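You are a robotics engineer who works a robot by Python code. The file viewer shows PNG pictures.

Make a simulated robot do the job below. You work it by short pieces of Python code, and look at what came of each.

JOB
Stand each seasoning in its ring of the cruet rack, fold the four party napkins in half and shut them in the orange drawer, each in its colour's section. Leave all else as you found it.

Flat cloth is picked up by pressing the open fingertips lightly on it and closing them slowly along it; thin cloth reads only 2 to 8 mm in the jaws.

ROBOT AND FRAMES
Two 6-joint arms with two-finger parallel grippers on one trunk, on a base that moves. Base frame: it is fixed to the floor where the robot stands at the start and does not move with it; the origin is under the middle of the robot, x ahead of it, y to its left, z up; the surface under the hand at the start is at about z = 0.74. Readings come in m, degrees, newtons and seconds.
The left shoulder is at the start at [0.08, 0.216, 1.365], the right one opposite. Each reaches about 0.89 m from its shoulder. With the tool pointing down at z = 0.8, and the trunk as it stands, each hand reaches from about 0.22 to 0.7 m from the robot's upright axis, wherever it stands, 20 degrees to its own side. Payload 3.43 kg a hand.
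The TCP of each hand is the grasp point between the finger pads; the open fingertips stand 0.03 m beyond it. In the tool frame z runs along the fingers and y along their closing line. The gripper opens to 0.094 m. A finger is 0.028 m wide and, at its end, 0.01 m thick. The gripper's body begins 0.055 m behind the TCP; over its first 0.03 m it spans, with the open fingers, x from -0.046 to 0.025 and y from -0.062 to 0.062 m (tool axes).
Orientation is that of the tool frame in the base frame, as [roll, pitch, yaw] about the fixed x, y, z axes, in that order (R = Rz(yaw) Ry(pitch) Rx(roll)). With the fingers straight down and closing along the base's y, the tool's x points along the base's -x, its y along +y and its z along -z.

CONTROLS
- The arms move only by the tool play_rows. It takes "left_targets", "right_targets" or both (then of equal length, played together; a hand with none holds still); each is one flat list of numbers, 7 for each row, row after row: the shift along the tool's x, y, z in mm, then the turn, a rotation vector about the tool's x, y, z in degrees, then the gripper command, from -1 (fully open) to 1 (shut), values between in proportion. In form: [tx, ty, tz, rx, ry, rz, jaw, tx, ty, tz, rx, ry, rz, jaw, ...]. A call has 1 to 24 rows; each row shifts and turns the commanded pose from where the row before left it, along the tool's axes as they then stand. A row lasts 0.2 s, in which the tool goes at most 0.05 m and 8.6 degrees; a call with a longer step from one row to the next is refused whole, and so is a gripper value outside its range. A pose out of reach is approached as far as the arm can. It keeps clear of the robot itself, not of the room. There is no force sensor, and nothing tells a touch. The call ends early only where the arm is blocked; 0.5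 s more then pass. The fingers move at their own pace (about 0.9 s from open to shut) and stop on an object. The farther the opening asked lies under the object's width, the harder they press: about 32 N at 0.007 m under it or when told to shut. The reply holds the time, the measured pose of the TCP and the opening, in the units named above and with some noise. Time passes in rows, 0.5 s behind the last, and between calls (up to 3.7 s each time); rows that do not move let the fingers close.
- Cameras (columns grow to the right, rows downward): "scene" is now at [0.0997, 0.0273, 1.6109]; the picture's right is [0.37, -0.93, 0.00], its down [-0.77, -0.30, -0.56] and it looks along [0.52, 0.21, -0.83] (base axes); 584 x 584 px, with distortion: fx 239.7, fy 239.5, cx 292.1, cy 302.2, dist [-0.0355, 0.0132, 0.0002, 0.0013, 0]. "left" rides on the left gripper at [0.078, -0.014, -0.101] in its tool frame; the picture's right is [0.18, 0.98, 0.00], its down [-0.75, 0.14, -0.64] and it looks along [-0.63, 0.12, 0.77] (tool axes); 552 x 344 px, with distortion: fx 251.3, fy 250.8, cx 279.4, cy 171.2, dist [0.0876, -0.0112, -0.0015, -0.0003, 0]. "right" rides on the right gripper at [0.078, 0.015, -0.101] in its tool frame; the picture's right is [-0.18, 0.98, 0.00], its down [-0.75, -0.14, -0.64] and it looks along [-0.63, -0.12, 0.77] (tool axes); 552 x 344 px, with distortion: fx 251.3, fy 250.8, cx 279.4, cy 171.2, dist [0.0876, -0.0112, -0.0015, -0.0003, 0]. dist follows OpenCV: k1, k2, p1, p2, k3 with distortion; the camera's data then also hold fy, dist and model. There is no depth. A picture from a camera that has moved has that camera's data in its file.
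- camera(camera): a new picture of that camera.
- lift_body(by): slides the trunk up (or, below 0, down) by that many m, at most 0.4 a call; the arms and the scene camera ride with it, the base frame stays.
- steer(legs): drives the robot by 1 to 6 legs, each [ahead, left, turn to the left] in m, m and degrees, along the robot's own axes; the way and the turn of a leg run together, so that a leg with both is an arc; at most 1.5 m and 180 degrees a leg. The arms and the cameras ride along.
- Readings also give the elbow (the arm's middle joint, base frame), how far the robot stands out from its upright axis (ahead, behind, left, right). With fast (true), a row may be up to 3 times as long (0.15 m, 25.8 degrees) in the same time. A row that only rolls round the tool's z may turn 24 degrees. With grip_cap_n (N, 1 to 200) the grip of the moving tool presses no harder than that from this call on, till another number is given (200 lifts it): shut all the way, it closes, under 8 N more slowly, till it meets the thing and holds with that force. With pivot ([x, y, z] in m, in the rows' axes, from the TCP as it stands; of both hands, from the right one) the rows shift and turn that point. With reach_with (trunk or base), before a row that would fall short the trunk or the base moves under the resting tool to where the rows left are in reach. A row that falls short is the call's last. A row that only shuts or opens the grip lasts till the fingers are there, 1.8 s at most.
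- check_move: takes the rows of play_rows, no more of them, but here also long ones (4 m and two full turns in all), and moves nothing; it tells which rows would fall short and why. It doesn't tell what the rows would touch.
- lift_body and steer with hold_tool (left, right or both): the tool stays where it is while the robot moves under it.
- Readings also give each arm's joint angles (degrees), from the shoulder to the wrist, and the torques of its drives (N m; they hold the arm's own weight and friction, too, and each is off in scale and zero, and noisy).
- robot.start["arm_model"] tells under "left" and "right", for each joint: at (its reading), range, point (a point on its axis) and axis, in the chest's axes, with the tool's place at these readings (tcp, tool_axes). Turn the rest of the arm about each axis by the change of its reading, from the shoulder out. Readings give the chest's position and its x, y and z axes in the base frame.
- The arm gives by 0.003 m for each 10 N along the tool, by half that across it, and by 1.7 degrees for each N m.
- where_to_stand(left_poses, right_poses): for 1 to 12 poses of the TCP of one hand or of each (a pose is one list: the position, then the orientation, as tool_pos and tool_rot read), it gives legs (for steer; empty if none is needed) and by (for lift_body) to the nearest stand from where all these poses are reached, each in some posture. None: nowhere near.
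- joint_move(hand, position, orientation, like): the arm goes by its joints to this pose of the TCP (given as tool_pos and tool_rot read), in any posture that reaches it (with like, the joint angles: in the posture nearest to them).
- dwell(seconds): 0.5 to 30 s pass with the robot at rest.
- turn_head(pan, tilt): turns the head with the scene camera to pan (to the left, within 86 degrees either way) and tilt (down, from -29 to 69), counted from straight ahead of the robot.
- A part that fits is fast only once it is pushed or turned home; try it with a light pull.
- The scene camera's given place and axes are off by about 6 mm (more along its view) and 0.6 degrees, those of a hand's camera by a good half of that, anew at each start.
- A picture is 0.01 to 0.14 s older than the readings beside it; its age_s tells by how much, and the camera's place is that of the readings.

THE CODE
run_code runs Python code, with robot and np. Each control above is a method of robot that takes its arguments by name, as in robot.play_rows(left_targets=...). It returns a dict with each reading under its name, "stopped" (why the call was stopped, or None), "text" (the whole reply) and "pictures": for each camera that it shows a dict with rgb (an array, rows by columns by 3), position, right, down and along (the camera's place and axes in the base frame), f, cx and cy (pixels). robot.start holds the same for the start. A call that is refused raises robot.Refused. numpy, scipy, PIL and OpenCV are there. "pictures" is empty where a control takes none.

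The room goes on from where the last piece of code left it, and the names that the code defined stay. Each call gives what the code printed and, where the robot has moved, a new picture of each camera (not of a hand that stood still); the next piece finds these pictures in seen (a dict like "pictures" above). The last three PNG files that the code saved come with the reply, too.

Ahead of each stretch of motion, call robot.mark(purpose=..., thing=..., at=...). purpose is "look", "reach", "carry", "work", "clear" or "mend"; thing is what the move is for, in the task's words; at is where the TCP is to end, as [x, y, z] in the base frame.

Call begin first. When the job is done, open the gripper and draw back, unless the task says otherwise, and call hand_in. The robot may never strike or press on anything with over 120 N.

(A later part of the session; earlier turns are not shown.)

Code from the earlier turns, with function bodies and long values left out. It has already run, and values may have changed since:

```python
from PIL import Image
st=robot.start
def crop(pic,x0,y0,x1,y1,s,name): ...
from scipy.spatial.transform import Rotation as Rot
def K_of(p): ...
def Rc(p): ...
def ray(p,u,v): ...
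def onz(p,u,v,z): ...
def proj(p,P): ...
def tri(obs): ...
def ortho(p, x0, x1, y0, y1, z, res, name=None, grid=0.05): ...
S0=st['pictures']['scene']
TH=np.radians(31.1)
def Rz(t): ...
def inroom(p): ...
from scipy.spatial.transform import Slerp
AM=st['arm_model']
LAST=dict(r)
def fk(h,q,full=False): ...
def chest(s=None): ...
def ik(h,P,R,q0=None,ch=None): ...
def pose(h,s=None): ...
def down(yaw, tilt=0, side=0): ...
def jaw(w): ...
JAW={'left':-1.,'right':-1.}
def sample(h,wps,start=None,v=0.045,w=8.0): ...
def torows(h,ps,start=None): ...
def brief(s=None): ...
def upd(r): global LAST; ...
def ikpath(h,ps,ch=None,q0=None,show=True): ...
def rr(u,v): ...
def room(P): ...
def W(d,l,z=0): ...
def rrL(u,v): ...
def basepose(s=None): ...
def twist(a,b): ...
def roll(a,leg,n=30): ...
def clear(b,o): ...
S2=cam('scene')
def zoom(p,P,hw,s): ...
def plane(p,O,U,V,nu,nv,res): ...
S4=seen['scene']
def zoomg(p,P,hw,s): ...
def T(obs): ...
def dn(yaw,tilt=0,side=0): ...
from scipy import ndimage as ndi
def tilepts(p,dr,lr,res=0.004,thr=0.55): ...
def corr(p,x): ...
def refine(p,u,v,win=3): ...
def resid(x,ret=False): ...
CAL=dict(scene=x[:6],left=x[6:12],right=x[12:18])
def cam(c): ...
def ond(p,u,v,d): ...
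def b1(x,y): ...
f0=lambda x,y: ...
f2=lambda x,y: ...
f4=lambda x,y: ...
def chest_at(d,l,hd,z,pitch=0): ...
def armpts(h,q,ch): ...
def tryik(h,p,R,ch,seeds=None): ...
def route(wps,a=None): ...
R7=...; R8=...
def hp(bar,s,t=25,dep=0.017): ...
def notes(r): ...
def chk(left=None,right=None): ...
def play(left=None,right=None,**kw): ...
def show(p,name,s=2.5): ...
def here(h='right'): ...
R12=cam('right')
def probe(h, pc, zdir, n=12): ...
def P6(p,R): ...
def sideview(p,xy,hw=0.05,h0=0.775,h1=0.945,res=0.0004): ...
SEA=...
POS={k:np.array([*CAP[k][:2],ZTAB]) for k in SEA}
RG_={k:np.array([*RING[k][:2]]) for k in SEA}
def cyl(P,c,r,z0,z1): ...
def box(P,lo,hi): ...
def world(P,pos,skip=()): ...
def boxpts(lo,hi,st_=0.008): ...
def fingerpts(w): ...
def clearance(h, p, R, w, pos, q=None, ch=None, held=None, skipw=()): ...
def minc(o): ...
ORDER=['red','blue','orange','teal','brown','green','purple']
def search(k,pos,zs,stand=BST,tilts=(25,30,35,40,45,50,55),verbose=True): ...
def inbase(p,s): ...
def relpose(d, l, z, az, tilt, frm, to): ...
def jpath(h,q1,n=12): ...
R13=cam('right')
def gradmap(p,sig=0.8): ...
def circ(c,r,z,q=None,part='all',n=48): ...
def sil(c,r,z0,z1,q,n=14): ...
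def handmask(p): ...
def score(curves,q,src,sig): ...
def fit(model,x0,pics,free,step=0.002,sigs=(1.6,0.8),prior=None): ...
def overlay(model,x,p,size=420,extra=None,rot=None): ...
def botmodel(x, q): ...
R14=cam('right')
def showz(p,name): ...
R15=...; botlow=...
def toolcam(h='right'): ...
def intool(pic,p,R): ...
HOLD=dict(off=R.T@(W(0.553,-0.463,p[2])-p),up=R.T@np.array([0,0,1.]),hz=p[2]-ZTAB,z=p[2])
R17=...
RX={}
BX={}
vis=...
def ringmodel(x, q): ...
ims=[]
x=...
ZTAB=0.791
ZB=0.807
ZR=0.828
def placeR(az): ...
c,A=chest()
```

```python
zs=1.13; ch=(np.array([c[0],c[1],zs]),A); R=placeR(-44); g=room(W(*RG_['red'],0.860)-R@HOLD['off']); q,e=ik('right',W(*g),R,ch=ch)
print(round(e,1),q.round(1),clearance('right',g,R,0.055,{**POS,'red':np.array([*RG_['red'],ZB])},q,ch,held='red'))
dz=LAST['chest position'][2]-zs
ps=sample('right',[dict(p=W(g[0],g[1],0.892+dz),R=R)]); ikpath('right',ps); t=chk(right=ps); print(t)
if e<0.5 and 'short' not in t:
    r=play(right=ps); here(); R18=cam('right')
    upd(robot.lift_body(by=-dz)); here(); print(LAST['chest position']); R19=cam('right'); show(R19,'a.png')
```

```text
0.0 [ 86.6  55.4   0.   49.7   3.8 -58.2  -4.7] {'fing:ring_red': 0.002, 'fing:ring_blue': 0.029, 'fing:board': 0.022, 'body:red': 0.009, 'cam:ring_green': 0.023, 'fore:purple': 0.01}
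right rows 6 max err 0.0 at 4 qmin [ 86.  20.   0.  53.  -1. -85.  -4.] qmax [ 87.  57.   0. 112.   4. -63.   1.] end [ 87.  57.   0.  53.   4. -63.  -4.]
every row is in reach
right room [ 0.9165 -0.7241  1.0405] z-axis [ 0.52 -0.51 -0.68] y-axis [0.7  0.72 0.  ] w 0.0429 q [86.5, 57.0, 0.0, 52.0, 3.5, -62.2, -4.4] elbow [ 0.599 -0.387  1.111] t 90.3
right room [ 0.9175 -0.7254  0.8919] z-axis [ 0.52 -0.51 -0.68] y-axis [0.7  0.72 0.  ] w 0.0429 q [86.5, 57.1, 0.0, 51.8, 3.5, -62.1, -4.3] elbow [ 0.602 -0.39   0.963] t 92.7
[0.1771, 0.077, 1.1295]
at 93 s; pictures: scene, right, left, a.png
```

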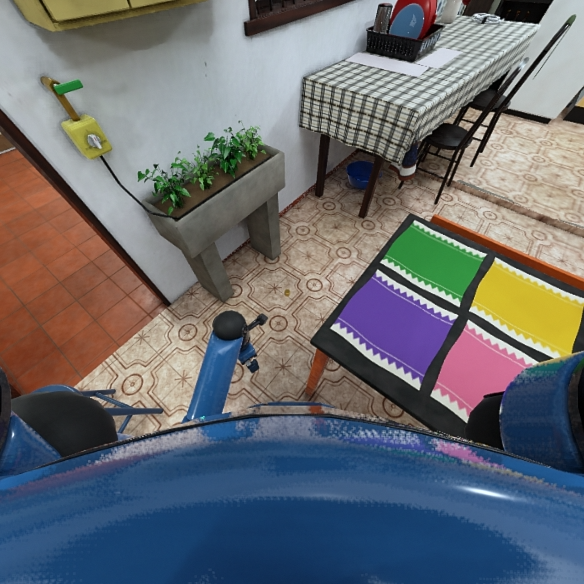

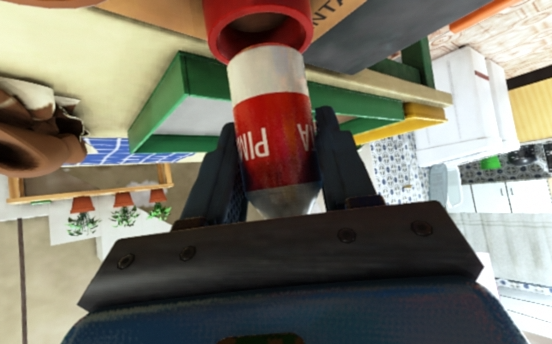

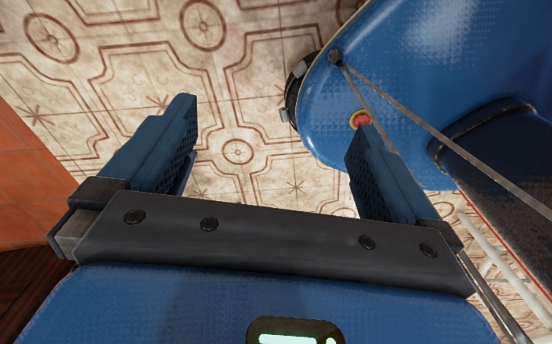

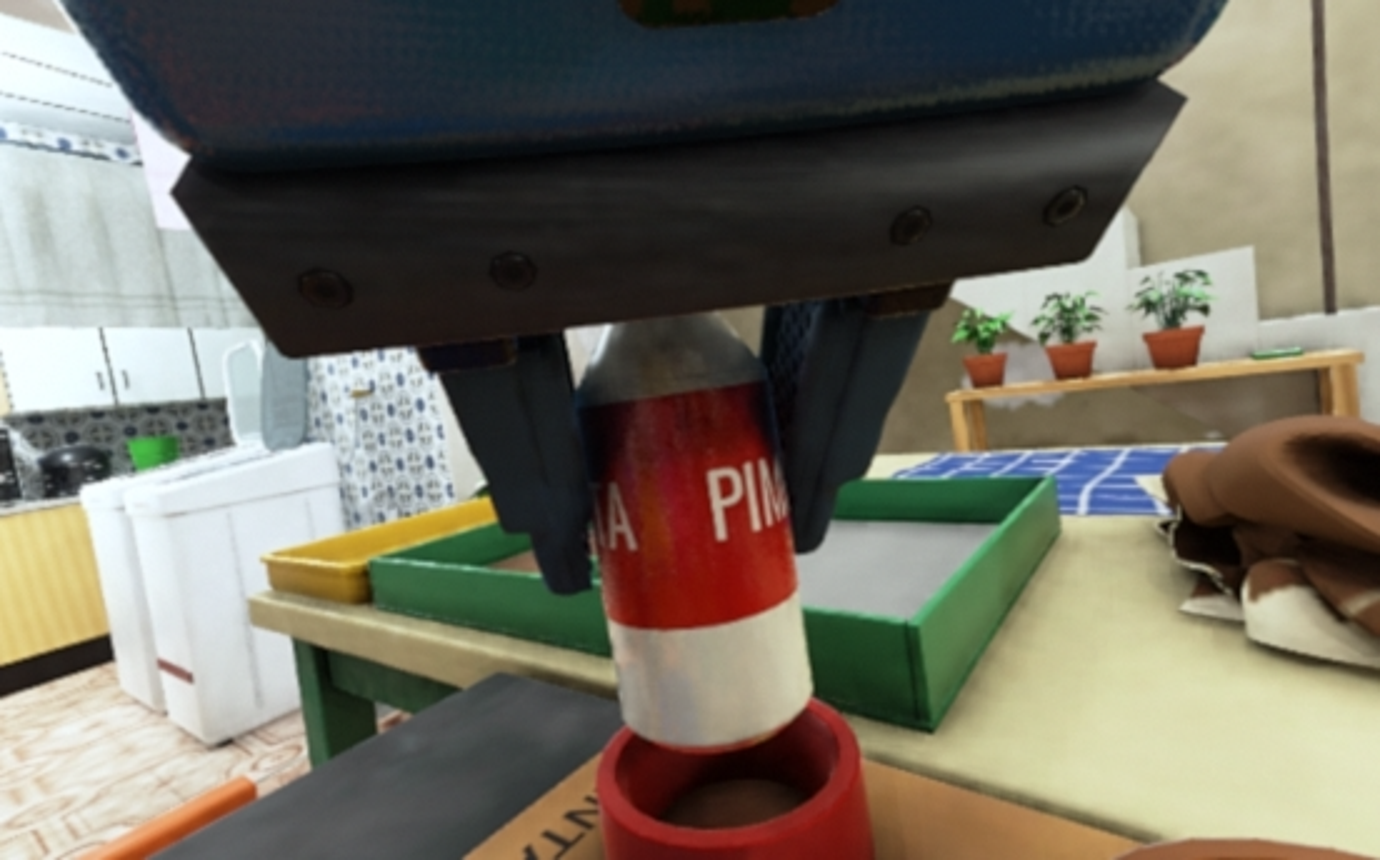

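```python
def gradmap(p,sig=0.8):
    key='_h%g'%sig
    if key not in p:
        im=p['rgb'].astype(np.float32)/255
        p[key]=(np.stack([ndi.gaussian_filter(im[...,c],sig,order=(0,1)) for c in range(3)],-1),np.stack([ndi.gaussian_filter(im[...,c],sig,order=(1,0)) for c in range(3)],-1))
    return p[key]
def arc(c,r,z,q,a0,a1,n):
    b=np.arctan2(q['position'][1]-c[1],q['position'][0]-c[0]); a=b+np.radians(np.linspace(a0,a1,n))
    return np.stack([c[0]+r*np.cos(a),c[1]+r*np.sin(a),np.full(len(a),z)],1),np.stack([-np.sin(a),np.cos(a),0*a],1)
def ringnear(x,q):
    return [arc(x,x[2],x[4],q,-125,125,50),arc(x,x[2]+x[3],x[4],q,85,135,8),arc(x,x[2]+x[3],x[4],q,-135,-85,8),sil(x,x[2]+x[3],x[4]-.014,x[4]-.002,q,12)]
x=fit(ringnear,[0.9155,-0.7235,0.022,0.005,0.828,0.807],[R19],[0,1,2,3],step=0.001,sigs=(1.2,0.7)); print('ring, z fixed',x.round(4))
xa=fit(ringnear,x,[R19,R13,R14],[0,1,2,3,4],step=0.0007,sigs=(0.8,0.7)); print('ring, 3 views',xa.round(4))
p,R=pose('right'); bc=room(p+R@HOLD['off']); print('bottle by grasp',bc, 'bottom',bc[2]-(0.8442-0.792))
xb=fit(botlow,[bc[0],bc[1],0.0196,bc[2]-0.0505,bc[2]-0.029,bc[2]+.009,.01,bc[2]+.05],[R19],[0,1,3,4],step=0.0007); print('bottle r fixed',xb.round(4))
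Image.fromarray(np.hstack([overlay(ringnear,xa,R19,460),overlay(ringnear,xa,R13,460),overlay(botlow,xb,R19,460)])).save('a.png')
```

```text
ring, z fixed [ 0.9148 -0.7225  0.0231  0.0036  0.828   0.807 ]
ring, 3 views [ 0.9126 -0.7197  0.0223  0.0037  0.83    0.807 ]
bottle by grasp [ 0.9156 -0.7243  0.8919] bottom 0.8397000000000001
bottle r fixed [ 0.914  -0.7207  0.0196  0.8412  0.8619  0.9009  0.01    0.9419]
at 93 s; pictures: a.png
```

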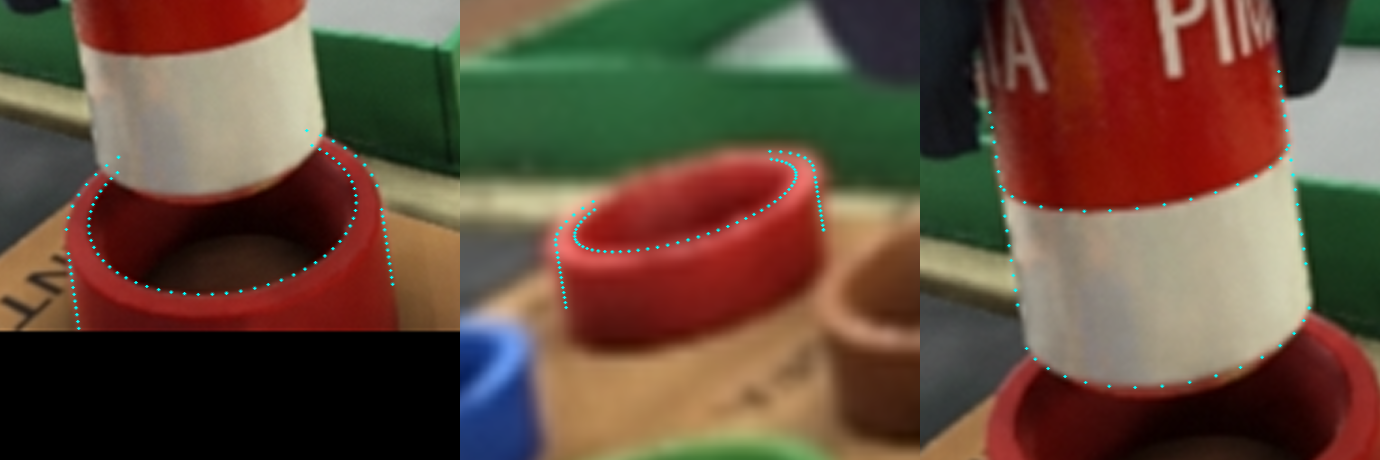

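```python
p,R=pose('right'); p1=p+W(-0.001,0.0014,0)
ps=sample('right',[dict(p=p1+[0,0,-0.006],n=1),dict(p=p1+[0,0,-0.021],n=2)]); print(LAST['right_joint torques'])
r=play(right=ps); here(); print(room(ps[-1][0]),LAST['right_joint torques']); R20=cam('right'); showz(R20,'a.png')
```

```text
[-0.33, 26.82, -0.49, 7.37, 0.15, 1.32, -0.02]
right room [ 0.9166 -0.7245  0.8703] z-axis [ 0.52 -0.51 -0.68] y-axis [0.7  0.72 0.  ] w 0.0429 q [86.5, 55.7, 0.0, 50.7, 3.6, -59.5, -4.5] elbow [ 0.598 -0.384  0.958] t 93.8
[ 0.9165 -0.724   0.8709] [-1.15, 25.19, -0.48, 6.38, 0.08, 0.65, 0.02]
at 94 s; pictures: scene, right, a.png
```

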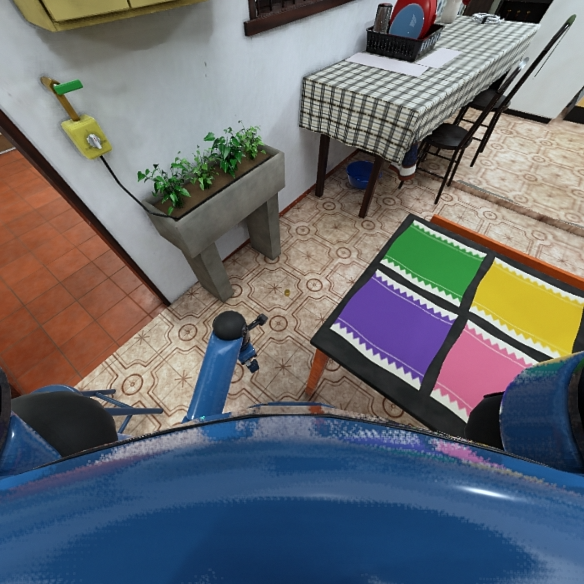

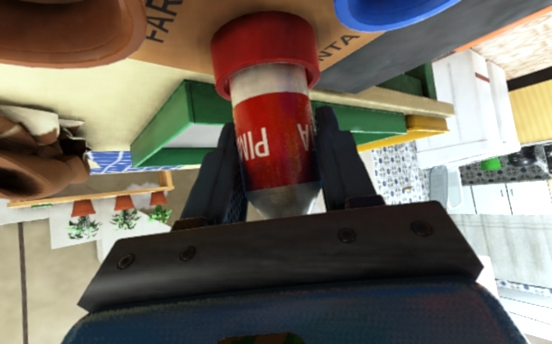

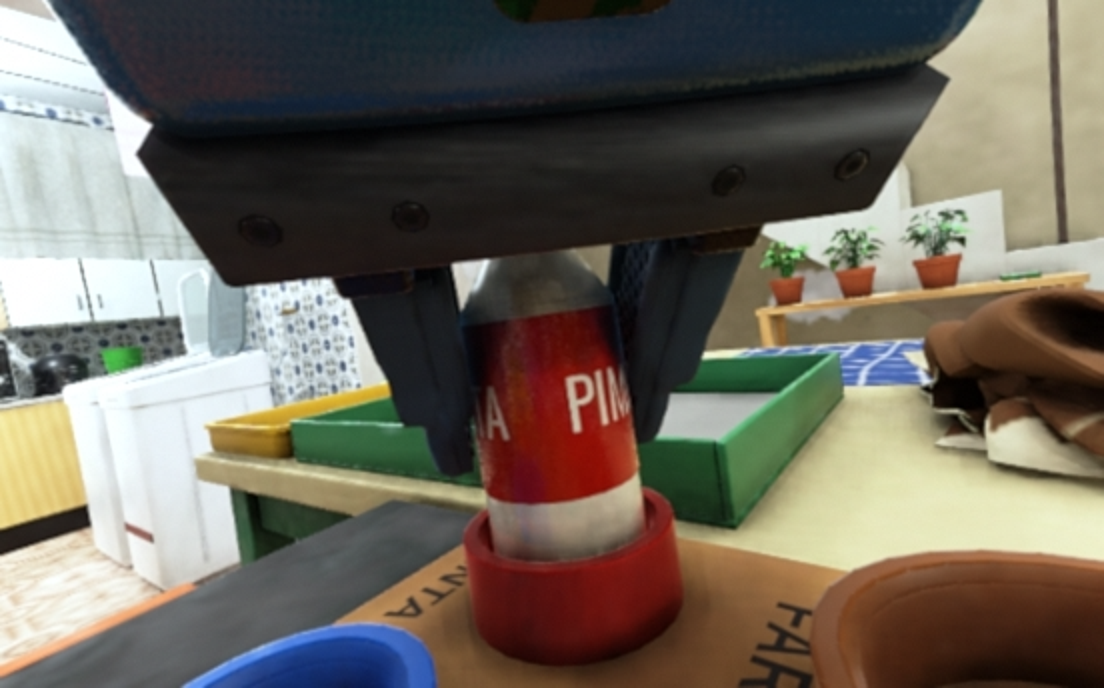

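```python
def heldpts(k,p,R):
    s=SEA[k]; c=p+(Rz(-TH)@R)@HOLD['off']; a=np.linspace(0,2*np.pi,12,endpoint=False)
    return np.array([[c[0]+s['r']*np.cos(t),c[1]+s['r']*np.sin(t),c[2]-HOLD['hz']+z] for t in a for z in (0,0.02,0.04,0.06)])
def pathcheck(ps,h='right',held=None,carry=False,ch=None,pos=None,thr=0.012,skipw=(),sub=2,start=None):
    pos=pos or POS; p0,R0_=start or pose(h); fine=[]
    for p,R,j in ps:
        rv=Rot.from_matrix(R0_.T@R).as_rotvec()
        for s in np.arange(1,sub+1)/sub: fine.append((p0+(p-p0)*s,R0_@Rot.from_rotvec(rv*s).as_matrix(),j))
        p0,R0_=p,R
    Q,E=ikpath(h,fine,ch,show=False); worst={}
    for i,((p,R,j),q) in enumerate(zip(fine,Q)):
        w=max((1-j)/2*0.0942,2*SEA[held]['r'] if (held and carry) else 0); o=clearance(h,room(p),R,w,pos,q,ch,held=held if carry else None,skipw=tuple(skipw)+((held,) if carry else ()))
        if carry:
            for k,d in world(heldpts(held,room(p),R),pos,(held,)).items():
                if k not in('ring_'+held,'table','board'): o['held:'+k]=round(float(d.min()),3)
        for k,v in o.items():
            if v<thr and v<worst.get(k,(9,0))[0]: worst[k]=(v,i//sub)
    print('rows',len(ps),'ik %.1f'%E.max(),'q2min %.0f q4min %.1f q6min %.0f'%(Q[:,1].min(),Q[:,3].min(),Q[:,5].min()),worst); return E.max()<1.0,worst
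def smooth(h,pts,start=None,v=0.045,w=8.0,rad=0.04,vend=None,j=None):
    """pts: list of (p,R); a path with rounded corners, resampled evenly; j: jaw per leg"""
    p0,R0_=start or pose(h); P=[p0]+[np.array(x[0]) for x in pts]; RR=[R0_]+[x[1] for x in pts]
    seg=np.array([max(np.linalg.norm(P[i+1]-P[i])/v,np.degrees(Rot.from_matrix(RR[i].T@RR[i+1]).magnitude())/w,1e-3) for i in range(len(pts))]); S=np.r_[0,np.cumsum(seg)]
    sl=Slerp(S,Rot.from_matrix(np.array(RR))); P=np.array(P); lin=lambda s:np.array([np.interp(s,S,P[:,k]) for k in range(3)])
    def at(s):
        for i in range(1,len(S)-1):
            b=min(rad/v,seg[i-1]/2,seg[i]/2)
            if abs(s-S[i])<b:
                t=(s-S[i]+b)/(2*b); return (1-t)**2*lin(S[i]-b)+2*t*(1-t)*P[i]+t*t*lin(S[i]+b)
        return lin(s)
    n=int(np.ceil(S[-1]-1e-6)); ss=list(np.linspace(0,S[-1],n+1)[1:])
    if vend and n>1: ss=list(np.linspace(0,S[-1]-vend/v,int(np.ceil(S[-1]-vend/v))+1)[1:])+[S[-1]]
    js=[JAW[h]]*len(pts) if j is None else (list(j) if np.ndim(j) else [j]*len(pts))
    return [(at(s),sl(min(s,S[-1])).as_matrix(),js[min(len(pts)-1,int(np.searchsorted(S,s-1e-9))-1)]) for s in ss]
def shoulder(h='right'):
    c,A=chest(); return room(c+A@np.array(AM[h]['point'][1]))
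def azim(xy,h='right'):
    s=shoulder(h); return float(np.degrees(np.arctan2(xy[1]-s[1],xy[0]-s[0])))
print(shoulder(),{k:(round(azim(POS[k])),round(azim(RG_[k]))) for k in ORDER})
p,R=pose('right'); seat=p+[0,0,-0.0105]
POS['red']=np.array([*RG_['red'],ZB])
gb=np.array([*POS['blue'][:2],ZTAB+0.059]); Rb=dn(-28,45)
jo=jaw(0.062)
go=smooth('right',[(seat+W(-0.01,0.01,0.085),R),(W(0.985,-0.50,0.95),dn(-32,45)),(W(*gb)+W(-0.022,0.012,0.045),Rb)],start=(seat,R),j=jo,vend=0.02)
pathcheck(go,start=(seat,R))
fin=sample('right',[dict(p=W(*gb),R=Rb,j=jo,v=0.02)],start=go[-1][:2]); pathcheck(fin,start=go[-1][:2]); print(chk(right=[(seat,R,1.)]+go+fin))
HOLD0=dict(HOLD); HOLD.update(off=np.zeros(3),hz=0.059)
for az in (-35,-44,-52):
    Rp=dn(az,45); tgt=W(*RG_['blue'],ZB+0.059)
    ps=smooth('right',[(W(*gb)+[0,0,0.07],Rb),(tgt+W(0.01,0.02,0.06),Rp),(tgt,Rp)],start=(W(*gb),Rb),j=1.); pathcheck(ps,held='blue',carry=True,start=(W(*gb),Rb))
```

```text
[ 0.3875 -0.1463  1.1296] {'red': (-63, -48), 'blue': (-25, -44), 'orange': (-36, -39), 'teal': (-62, -33), 'brown': (-59, -53), 'green': (-74, -47), 'purple': (-43, -40)}
rows 10 ik 0.0 q2min 39 q4min 53.9 q6min -87 {'fing:red': (-0.001, 2), 'fing:blue': (0.01, 9)}
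rows 3 ik 0.0 q2min 39 q4min 80.7 q6min -82 {}
every row is in reach
rows 8 ik 0.0 q2min 40 q4min 70.8 q6min -84 {'fore:purple': (-0.011, 7), 'fing:ring_blue': (0.007, 7)}
rows 8 ik 0.0 q2min 40 q4min 71.5 q6min -84 {'fore:purple': (-0.014, 7), 'fing:ring_blue': (0.007, 7)}
rows 8 ik 0.0 q2min 40 q4min 70.8 q6min -84 {'fore:purple': (-0.012, 7), 'fing:ring_blue': (0.007, 7)}
at 94 s; pictures: scene
```

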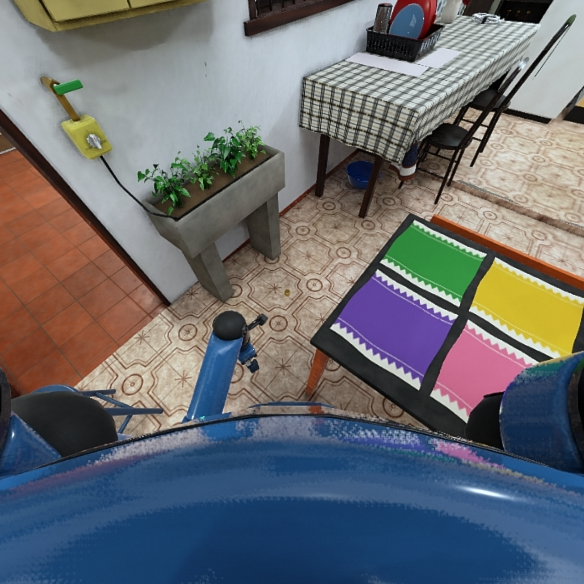

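```python
for t in (28,32):
    Rb=dn(-27,t); gb=np.array([*POS['blue'][:2],ZTAB+0.061]); HOLD.update(off=np.zeros(3),hz=0.061)
    go=smooth('right',[(seat+W(-0.012,0.012,0.105),R),(W(0.975,-0.52,0.96),dn(-32,38)),(W(*gb)+W(-0.018,0.009,0.05),Rb)],start=(seat,R),j=jo,vend=0.02,rad=0.025)
    pathcheck(go,start=(seat,R))
    fin=sample('right',[dict(p=W(*gb),R=Rb,j=jo,v=0.02)],start=go[-1][:2]); pathcheck(fin,start=go[-1][:2])
    for az in (-36,-44):
        Rp=dn(az,t); tgt=W(*RG_['blue'],ZB+0.061)
        ps=smooth('right',[(W(*gb)+[0,0,0.07],Rb),(tgt+W(0.005,0.02,0.055),Rp),(tgt,Rp)],start=(W(*gb),Rb),j=1.); pathcheck(ps,held='blue',carry=True,start=(W(*gb),Rb),thr=0.02)
```

```text
rows 10 ik 0.0 q2min 50 q4min 54.0 q6min -98 {'fing:red': (0.011, 0)}
rows 3 ik 0.0 q2min 49 q4min 67.6 q6min -97 {}
rows 8 ik 0.0 q2min 51 q4min 54.6 q6min -97 {'fing:red': (0.017, 7), 'fing:ring_blue': (0.007, 7)}
rows 8 ik 0.0 q2min 51 q4min 55.1 q6min -97 {'fing:red': (0.017, 7), 'fing:ring_blue': (0.007, 7)}
rows 10 ik 0.0 q2min 48 q4min 54.0 q6min -96 {'fing:red': (0.011, 0)}
rows 3 ik 0.0 q2min 47 q4min 71.4 q6min -94 {}
rows 8 ik 0.0 q2min 48 q4min 59.6 q6min -94 {'fing:red': (0.017, 7), 'fing:ring_blue': (0.007, 7), 'fore:purple': (0.015, 7)}
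rows 8 ik 0.0 q2min 48 q4min 60.0 q6min -94 {'fing:red': (0.016, 7), 'fing:ring_blue': (0.007, 7), 'fore:purple': (0.014, 7)}
at 94 s; pictures: none, as the robot has not moved
```

```python
jo=jaw(0.06); Rb=dn(-27,30)
robot.mark(purpose="carry",thing="red seasoning (pimenta)",at=list(seat))
r=play(right=[(seat,R,1.0),(seat,R,1.0)]); here(); print(LAST['right_joint torques'])
robot.mark(purpose="clear",thing="red seasoning (pimenta)",at=list(seat+[0,0,0.1]))
p,R=pose('right'); r=play(right=[(p,R,jo)]); here(); R21=cam('right')
go=smooth('right',[(p+W(-0.012,0.012,0.105),R),(W(0.975,-0.52,0.96),dn(-32,38)),(W(*gb)+W(-0.018,0.009,0.05),Rb)],j=jo,vend=0.02,rad=0.025)
ok,wc=pathcheck(go)
if ok and LAST['right_gripper_width']>0.055:
    robot.mark(purpose="reach",thing="blue seasoning (sal)",at=list(W(*gb)))
    r=play(right=go); here(); print(room(go[-1][0])); R22=cam('right'); showz(R21,'a.png'); showz(R22,'b.png')
    x=fit(botmodel,BX['blue'],[R22,R7,S4],range(8),step=0.001); print(x.round(4)); Image.fromarray(overlay(botmodel,x,R22,600)).save('c.png')
```

```text
right room [ 0.9167 -0.7243  0.8631] z-axis [ 0.53 -0.51 -0.68] y-axis [0.7  0.72 0.  ] w 0.0429 q [86.5, 55.4, 0.0, 49.8, 3.7, -58.1, -4.6] elbow [ 0.598 -0.386  0.954] t 94.2
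[-0.63, 22.75, -0.58, 5.1, 0.12, 0.1, 0.0]
right room [ 0.9156 -0.7231  0.8599] z-axis [ 0.53 -0.51 -0.68] y-axis [0.7  0.72 0.  ] w 0.0599 q [86.5, 55.1, 0.0, 49.8, 3.7, -57.8, -4.7] elbow [ 0.599 -0.384  0.952] t 95.2
rows 10 ik 0.0 q2min 49 q4min 54.6 q6min -97 {'fing:red': (0.01, 0)}
right room [ 0.9999 -0.4307  0.9022] z-axis [ 0.44 -0.22 -0.87] y-axis [0.45 0.89 0.01] w 0.0599 q [62.9, 49.0, 0.0, 77.7, -0.9, -97.0, 1.9] elbow [ 0.658 -0.27   0.919] t 97.6
[ 0.9993 -0.4319  0.902 ]
[ 1.0174 -0.441   0.0179  0.7916  0.8126  0.8469  0.0168  0.8627]
at 98 s; pictures: scene, right, a.png, b.png, c.png
```

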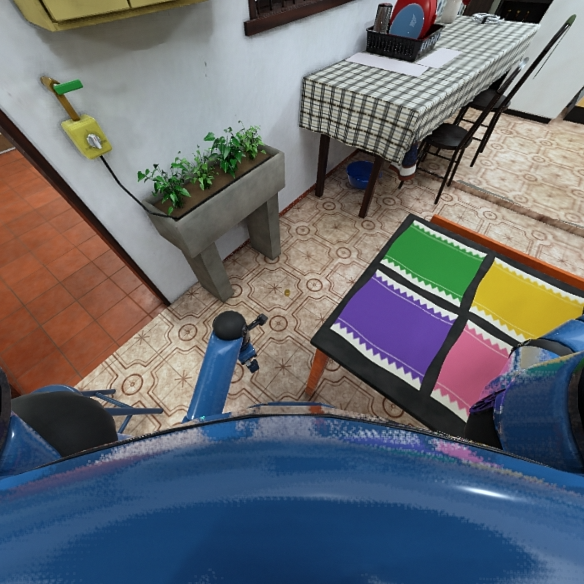

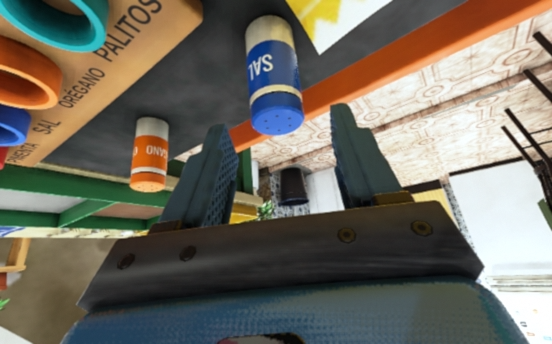

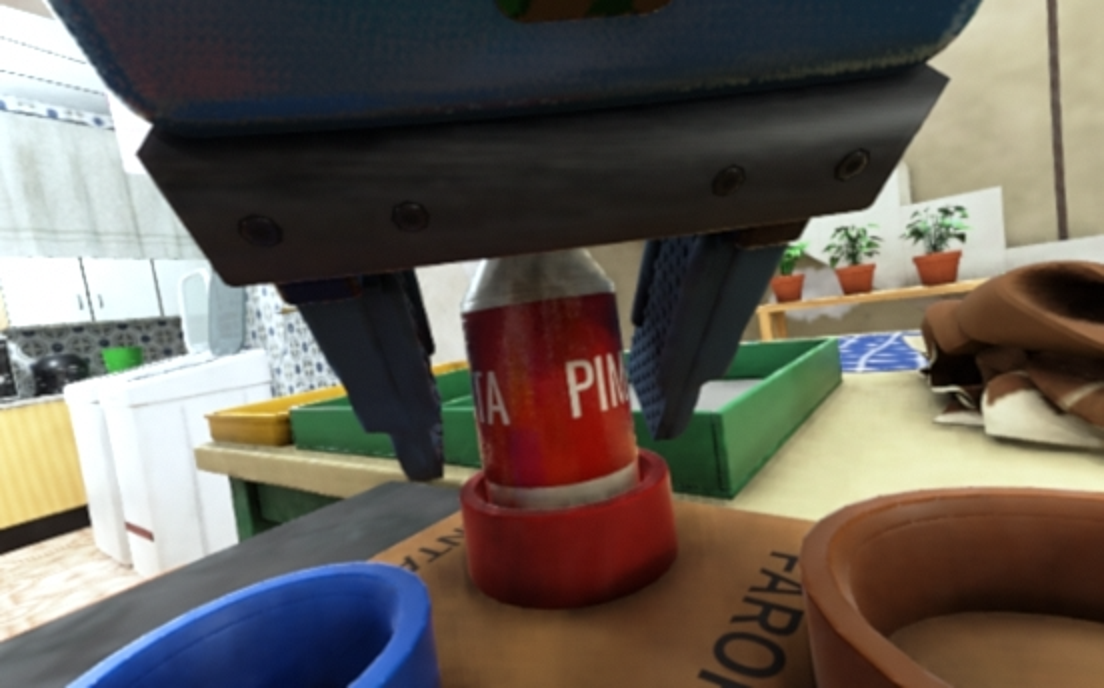

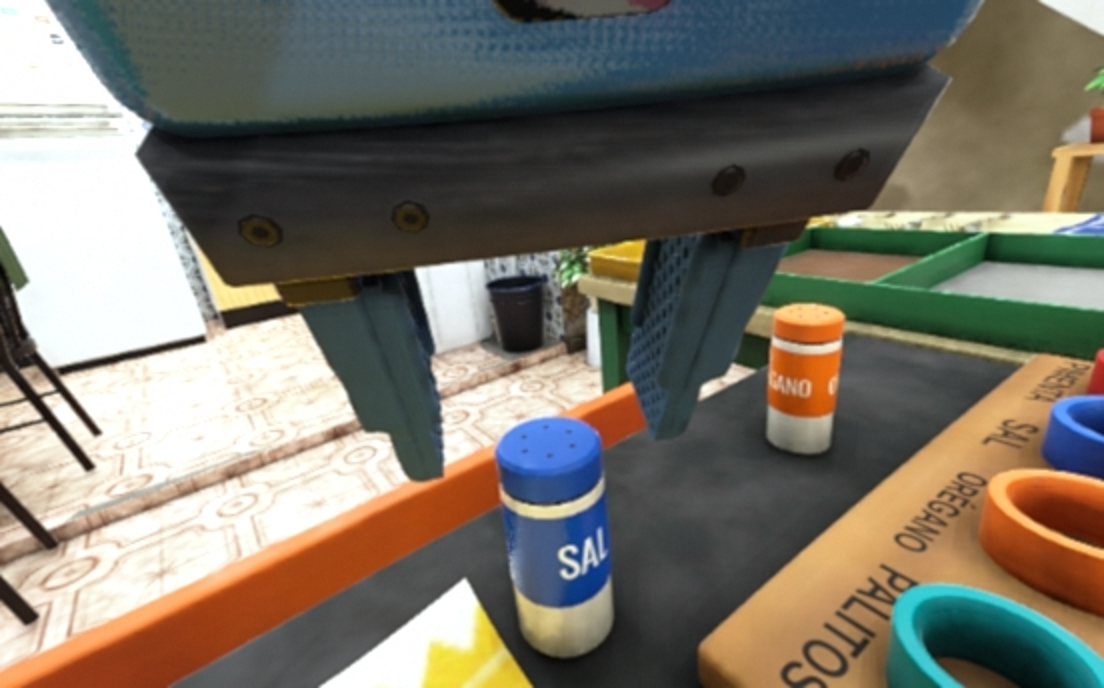

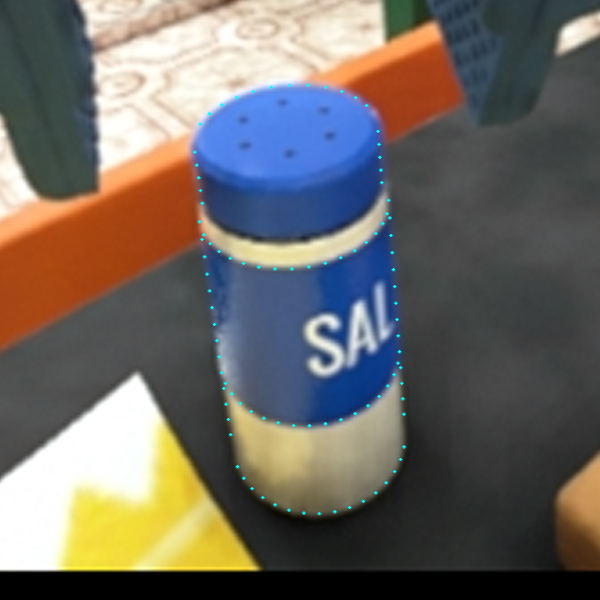

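```python
ZB=0.809; POS['red'][2]=ZB; BX['blue']=x; SEA['blue'].update(r=0.018,rc=0.0175,h=0.072,hb=0.072)
def grasp(k,xy,gh,R,cap=22,jo=None):
    g=W(xy[0],xy[1],ZTAB+gh); POS[k][:2]=xy
    ps=sample('right',[dict(p=g,R=R,v=0.022)]); ok,wc=pathcheck(ps,thr=0.006)
    assert ok and all(v[0]>0.002 for v in wc.values()),'grasp path'
    r=play(right=ps); assert not r['bad']
    p,R=pose('right'); pic=cam('right')
    r=play(right=[(p,R,1.0)],grip_cap_n=cap); here(); p,R=pose('right')
    off=W(xy[0],xy[1],p[2])-p; y=R[:,1]; off=off-y*(off@y)
    HOLD.update(k=k,off=R.T@off,hz=p[2]-ZTAB,R=R,w=LAST['right_gripper_width'],pic=pic); print('offset in hand',room(off),'hz',HOLD['hz'])
def ringpose(k,az,zbot):
    R=placeR(az); return W(*RG_[k],zbot+HOLD['hz'])-R@HOLD['off'],R
grasp('blue',x[:2],0.061,Rb)
p,R=pose('right'); hv,Rp=ringpose('blue',-40,ZR+0.009)
ps=smooth('right',[(p+[0,0,0.07],R),(hv+W(0.004,0.016,0.028),Rp),(hv,Rp)],j=1.,vend=0.012); ok,wc=pathcheck(ps,held='blue',carry=True)
if ok and not wc and 0.03<HOLD['w']<0.045:
    robot.mark(purpose="carry",thing="blue seasoning (sal)",at=list(hv-[0,0,0.028]))
    r=play(right=ps); here(); print(room(hv)); RH=cam('right'); show(RH,'a.png')
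```

```text
rows 3 ik 0.0 q2min 48 q4min 69.4 q6min -96 {}
right room [ 1.0173 -0.4418  0.8515] z-axis [ 0.45 -0.23 -0.87] y-axis [ 0.45  0.89 -0.  ] w 0.0356 q [63.1, 48.4, 0.0, 68.9, -1.1, -87.3, 1.7] elbow [ 0.651 -0.269  0.916] t 100.7
offset in hand [-0.0003  0.0001  0.    ] hz 0.0605
rows 8 ik 0.0 q2min 50 q4min 58.7 q6min -96 {}
right room [ 0.9156 -0.6499  0.8984] z-axis [ 0.38 -0.33 -0.87] y-axis [ 0.64  0.77 -0.01] w 0.0355 q [82.3, 58.1, 0.0, 57.9, 1.8, -86.0, -3.9] elbow [ 0.62 -0.37  0.97] t 102.8
[ 0.9163 -0.6482  0.8975]
at 103 s; pictures: scene, right, a.png
```

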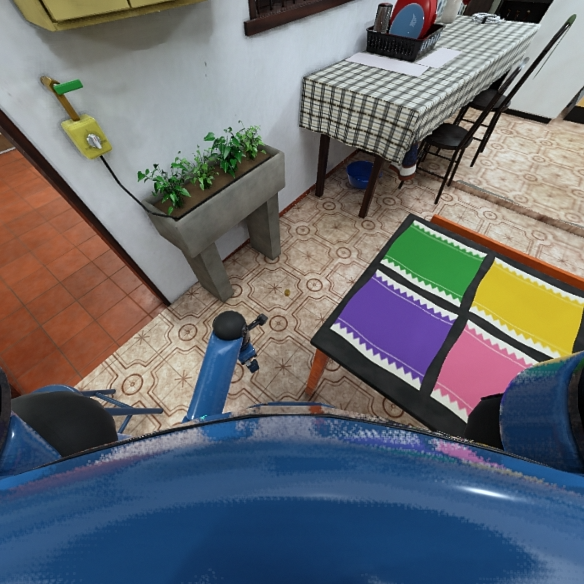

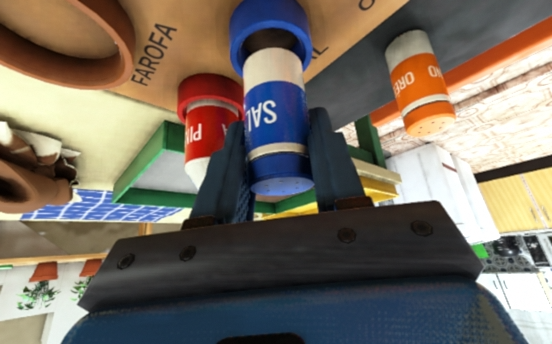

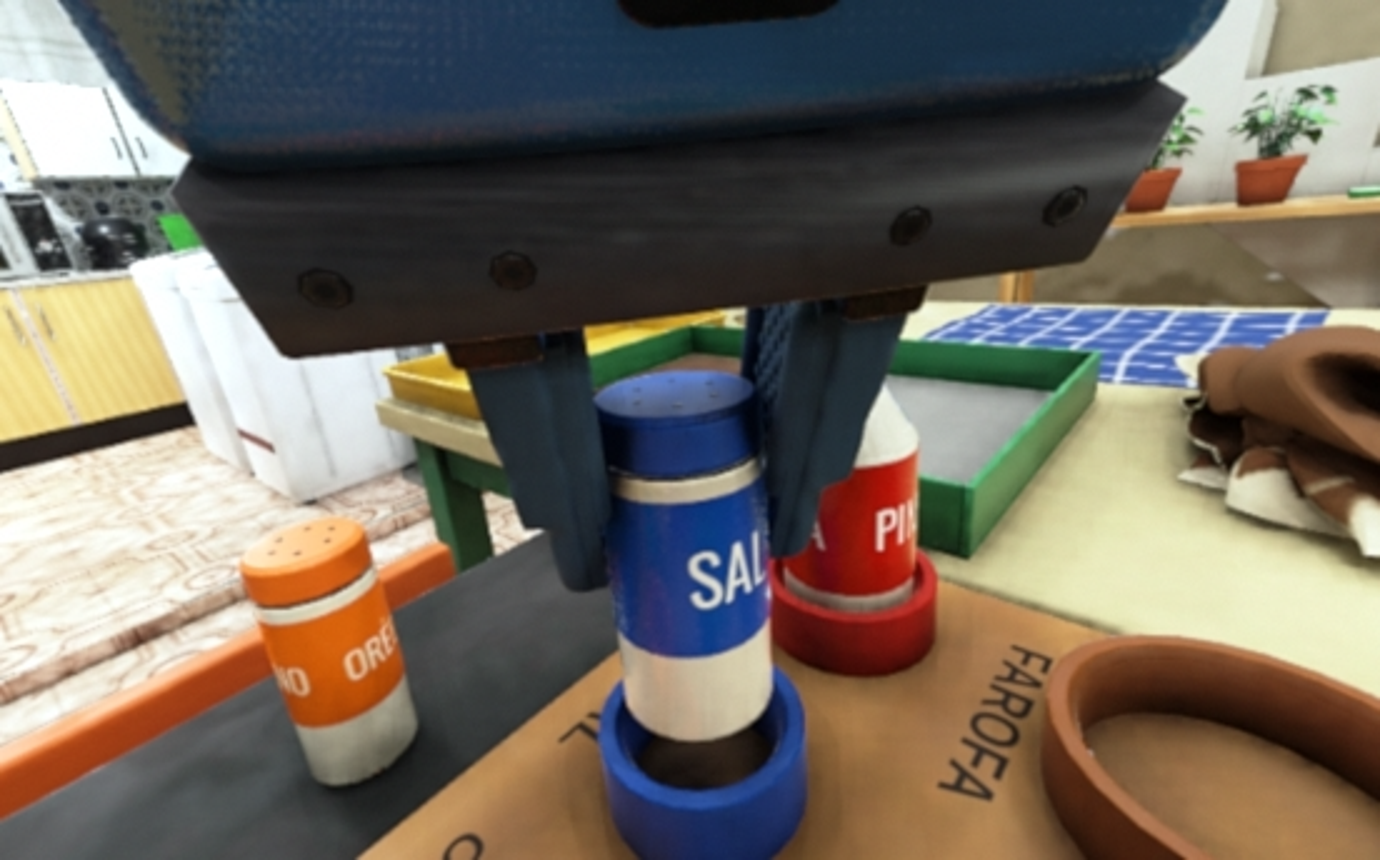

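```python
MOUNT={}
for h in ('left','right'):
    p,R=pose(h,st); pic=st['pictures'][h]; MOUNT[h]=(R.T@(pic['position']-p),R.T@Rc(pic))
def look(h='right'):
    """new hand picture; also refreshes the hand's pose from the picture's own data"""
    raw=robot.camera(camera=h)['pictures'][h]; U,_,Vt=np.linalg.svd(Rc(raw)@MOUNT[h][1].T); R=U@Vt; p=raw['position']-R@MOUNT[h][0]
    LAST[h+'_tool_pos']=list(p); LAST[h+'_tool_rot']=list(Rot.from_matrix(R).as_euler('xyz',degrees=True)); return corr(raw,CAL[h])
def align(k,others,pic):
    s=SEA[k]; p,R=pose('right'); bc=room(p+R@HOLD['off']); zb=bc[2]-HOLD['hz']
    x=fit(ringnear,[*RG_[k],s['r']+0.0025,0.0045,ZR,ZB],[pic],[0,1,2,3],step=0.001,sigs=(1.2,0.7))
    xa=fit(ringnear,x,[pic]+others,[0,1,2,3,4],step=0.0007,sigs=(0.8,0.7))
    xb=fit(botlow,[bc[0],bc[1],s['r'],zb+0.001,zb+0.022,0,0,0],[pic],[0,1,3,4],step=0.0007)
    xc=fit(botlow,[bc[0],bc[1],s['r'],zb+0.001,zb+0.022,0,0,0],[pic],[0,1,2,4],step=0.0007)
    print('ring z fixed',x.round(4),'\nring multi  ',xa.round(4),'\nfoot by grasp',bc[:2],round(zb,4),'\nfoot r fixed',xb[:5].round(4),'\nfoot z fixed',xc[:5].round(4))
    Image.fromarray(np.hstack([overlay(ringnear,x,pic,460),overlay(ringnear,xa,others[0],460),overlay(botlow,xc,pic,460)])).save('a.png')
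    return x,xa,xb,xc,bc
RH=look(); print(room(pose('right')[0]))
res=align('blue',[R17,R13],RH)
xo=fit(botmodel,BX['orange'],[RH,R22,R17,R7],range(8),step=0.001); print('orange',xo.round(4))
```

```text
[ 0.9145 -0.6507  0.8978]
ring z fixed [ 0.9156 -0.6484  0.0209  0.0039  0.828   0.809 ] 
ring multi   [ 0.9137 -0.6461  0.0201  0.0043  0.8304  0.809 ] 
foot by grasp [ 0.9142 -0.6504] 0.8373 
foot r fixed [ 0.9179 -0.6515  0.018   0.834   0.8559] 
foot z fixed [ 0.9147 -0.6481  0.0174  0.8383  0.8594]
orange [ 1.0219 -0.6063  0.0152  0.7921  0.8133  0.8477  0.0149  0.8636]
at 103 s; pictures: a.png
```

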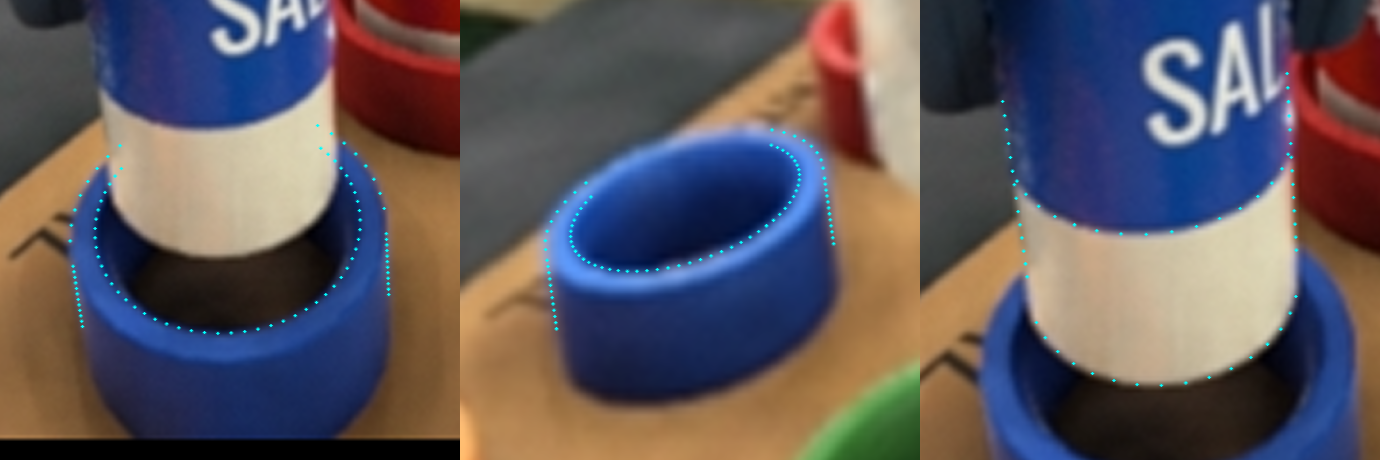

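```python
def insert(dxy,depth=0.0182):
    p,R=pose('right'); p1=p+W(dxy[0],dxy[1],0); zt=ZTAB+HOLD['hz']+depth; D=p1[2]-zt
    ps=[(p1-[0,0,D*f],R,1.) for f in (0.2,0.5,0.8,1.0)]; t0=LAST['right_joint torques']
    r=play(right=ps); here(); print('target',room(ps[-1][0]),'torques',t0,LAST['right_joint torques']); pic=look(); showz(pic,'b.png'); return pic
pic=insert((0.0,0.0007))
```

```text
right room [ 0.9173 -0.6492  0.8735] z-axis [ 0.38 -0.33 -0.86] y-axis [ 0.64  0.77 -0.  ] w 0.0355 q [82.2, 56.1, 0.0, 57.1, 1.8, -83.1, -3.9] elbow [ 0.619 -0.371  0.957] t 103.8
target [ 0.9145 -0.65    0.8697] torques [-0.53, 25.98, -0.45, 6.94, 0.02, 0.73, 0.04] [-0.74, 21.17, -0.51, 5.81, 0.16, 0.82, -0.02]
at 104 s; pictures: scene, right, b.png
```

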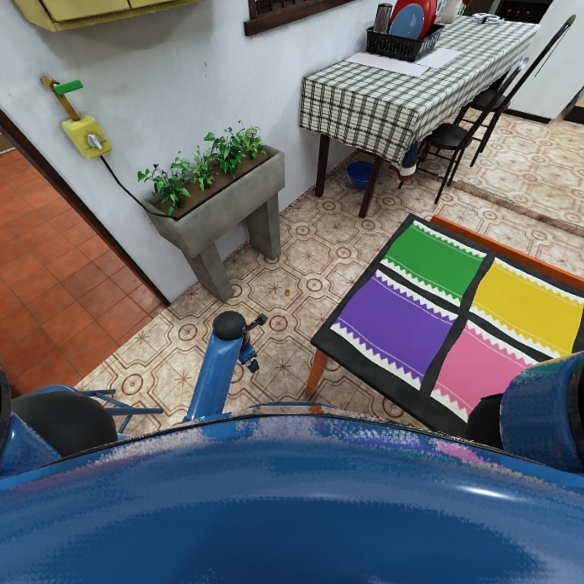

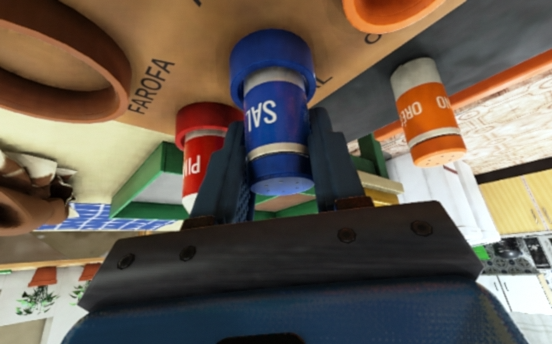

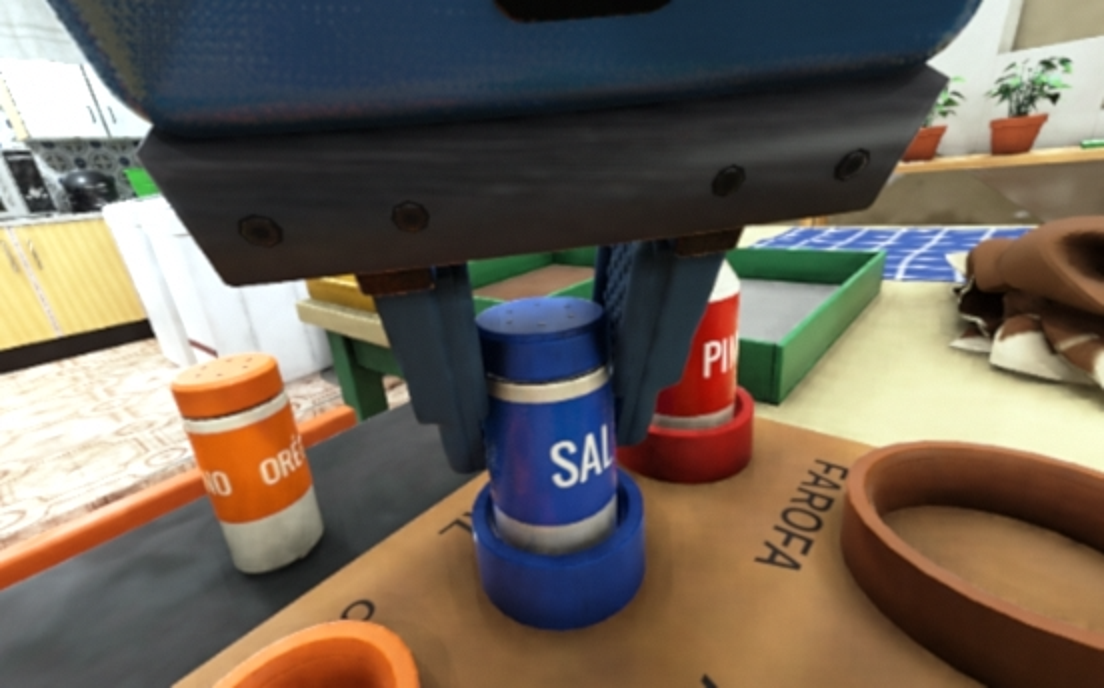

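```python
rc=robot.camera(camera='right'); print(rc.keys()); print(rc['pictures']['right']['position'],seen['right']['position'],rc['pictures']['right']['age_s'])
print(room(pose('right')[0]),'(from the picture right after the move)')
look(); print(room(pose('right')[0]),LAST['right_tool_rot'],'(from a picture now)')
r=upd(robot.dwell(seconds=0.5)); here(); print(LAST['right_tool_rot'],LAST['right_joint torques']); look(); print(room(pose('right')[0]))
```

```text
dict_keys(['stopped', 'text', 'taken', 'pictures'])
[ 1.0042 -0.049   0.9216] [ 1.0052 -0.0487  0.9209] 0.053
[ 0.9155 -0.6495  0.873 ] (from the picture right after the move)
[ 0.9145 -0.6492  0.8736] [np.float64(-179.60708555328299), np.float64(30.32335199116566), np.float64(171.29376038242512)] (from a picture now)
right room [ 0.9173 -0.6489  0.8732] z-axis [ 0.38 -0.33 -0.86] y-axis [ 0.64  0.76 -0.01] w 0.0355 q [82.2, 56.1, 0.0, 56.9, 1.8, -82.7, -3.9] elbow [ 0.619 -0.371  0.957] t 104.4
[-179.6, 30.5, 171.2] [-0.27, 19.57, -0.48, 5.42, 0.14, 0.76, 0.01]
[ 0.9147 -0.6492  0.8732]
at 104 s; pictures: scene
```

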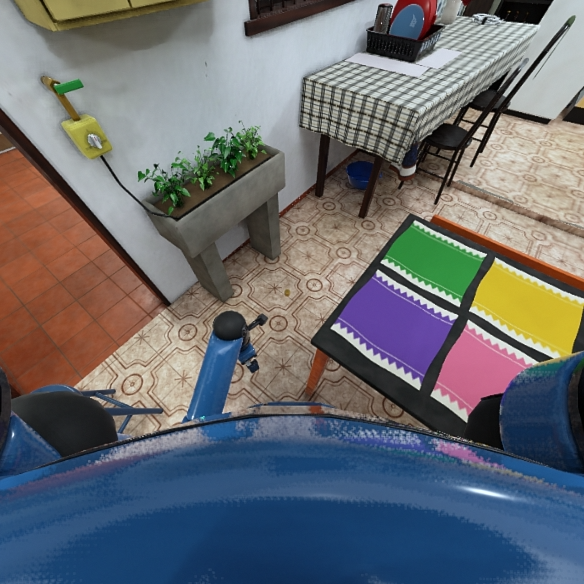

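```python
upd(r); jo=jaw(0.054)
robot.mark(purpose="clear",thing="blue seasoning (sal)",at=list(pose('right')[0]+[0,0,0.07]))
p,R=pose('right'); r=play(right=[(p,R,jo)]); here(); pic=cam('right'); show(pic,'a.png')
def labelfit(k,pic):
    s=SEA[k]; m=lambda x,q:[circ(x,x[2],x[3],q,'front',40),sil(x,x[2],x[3],x[3]+0.02,q)]
    x=fit(m,[*RG_[k],s['r'],ZB+0.022],[pic],[3],step=0.002); return x[3]
print('label foot z: blue',labelfit('blue',pic),'red',labelfit('red',pic))
```

```text
right room [ 0.9162 -0.6474  0.8717] z-axis [ 0.38 -0.32 -0.87] y-axis [ 0.64  0.77 -0.  ] w 0.0534 q [82.2, 56.3, 0.0, 56.6, 1.9, -83.0, -3.9] elbow [ 0.618 -0.365  0.961] t 105.2
label foot z: blue 0.8292031250000002 red 0.8312187499999999
at 105 s; pictures: scene, right, a.png
```

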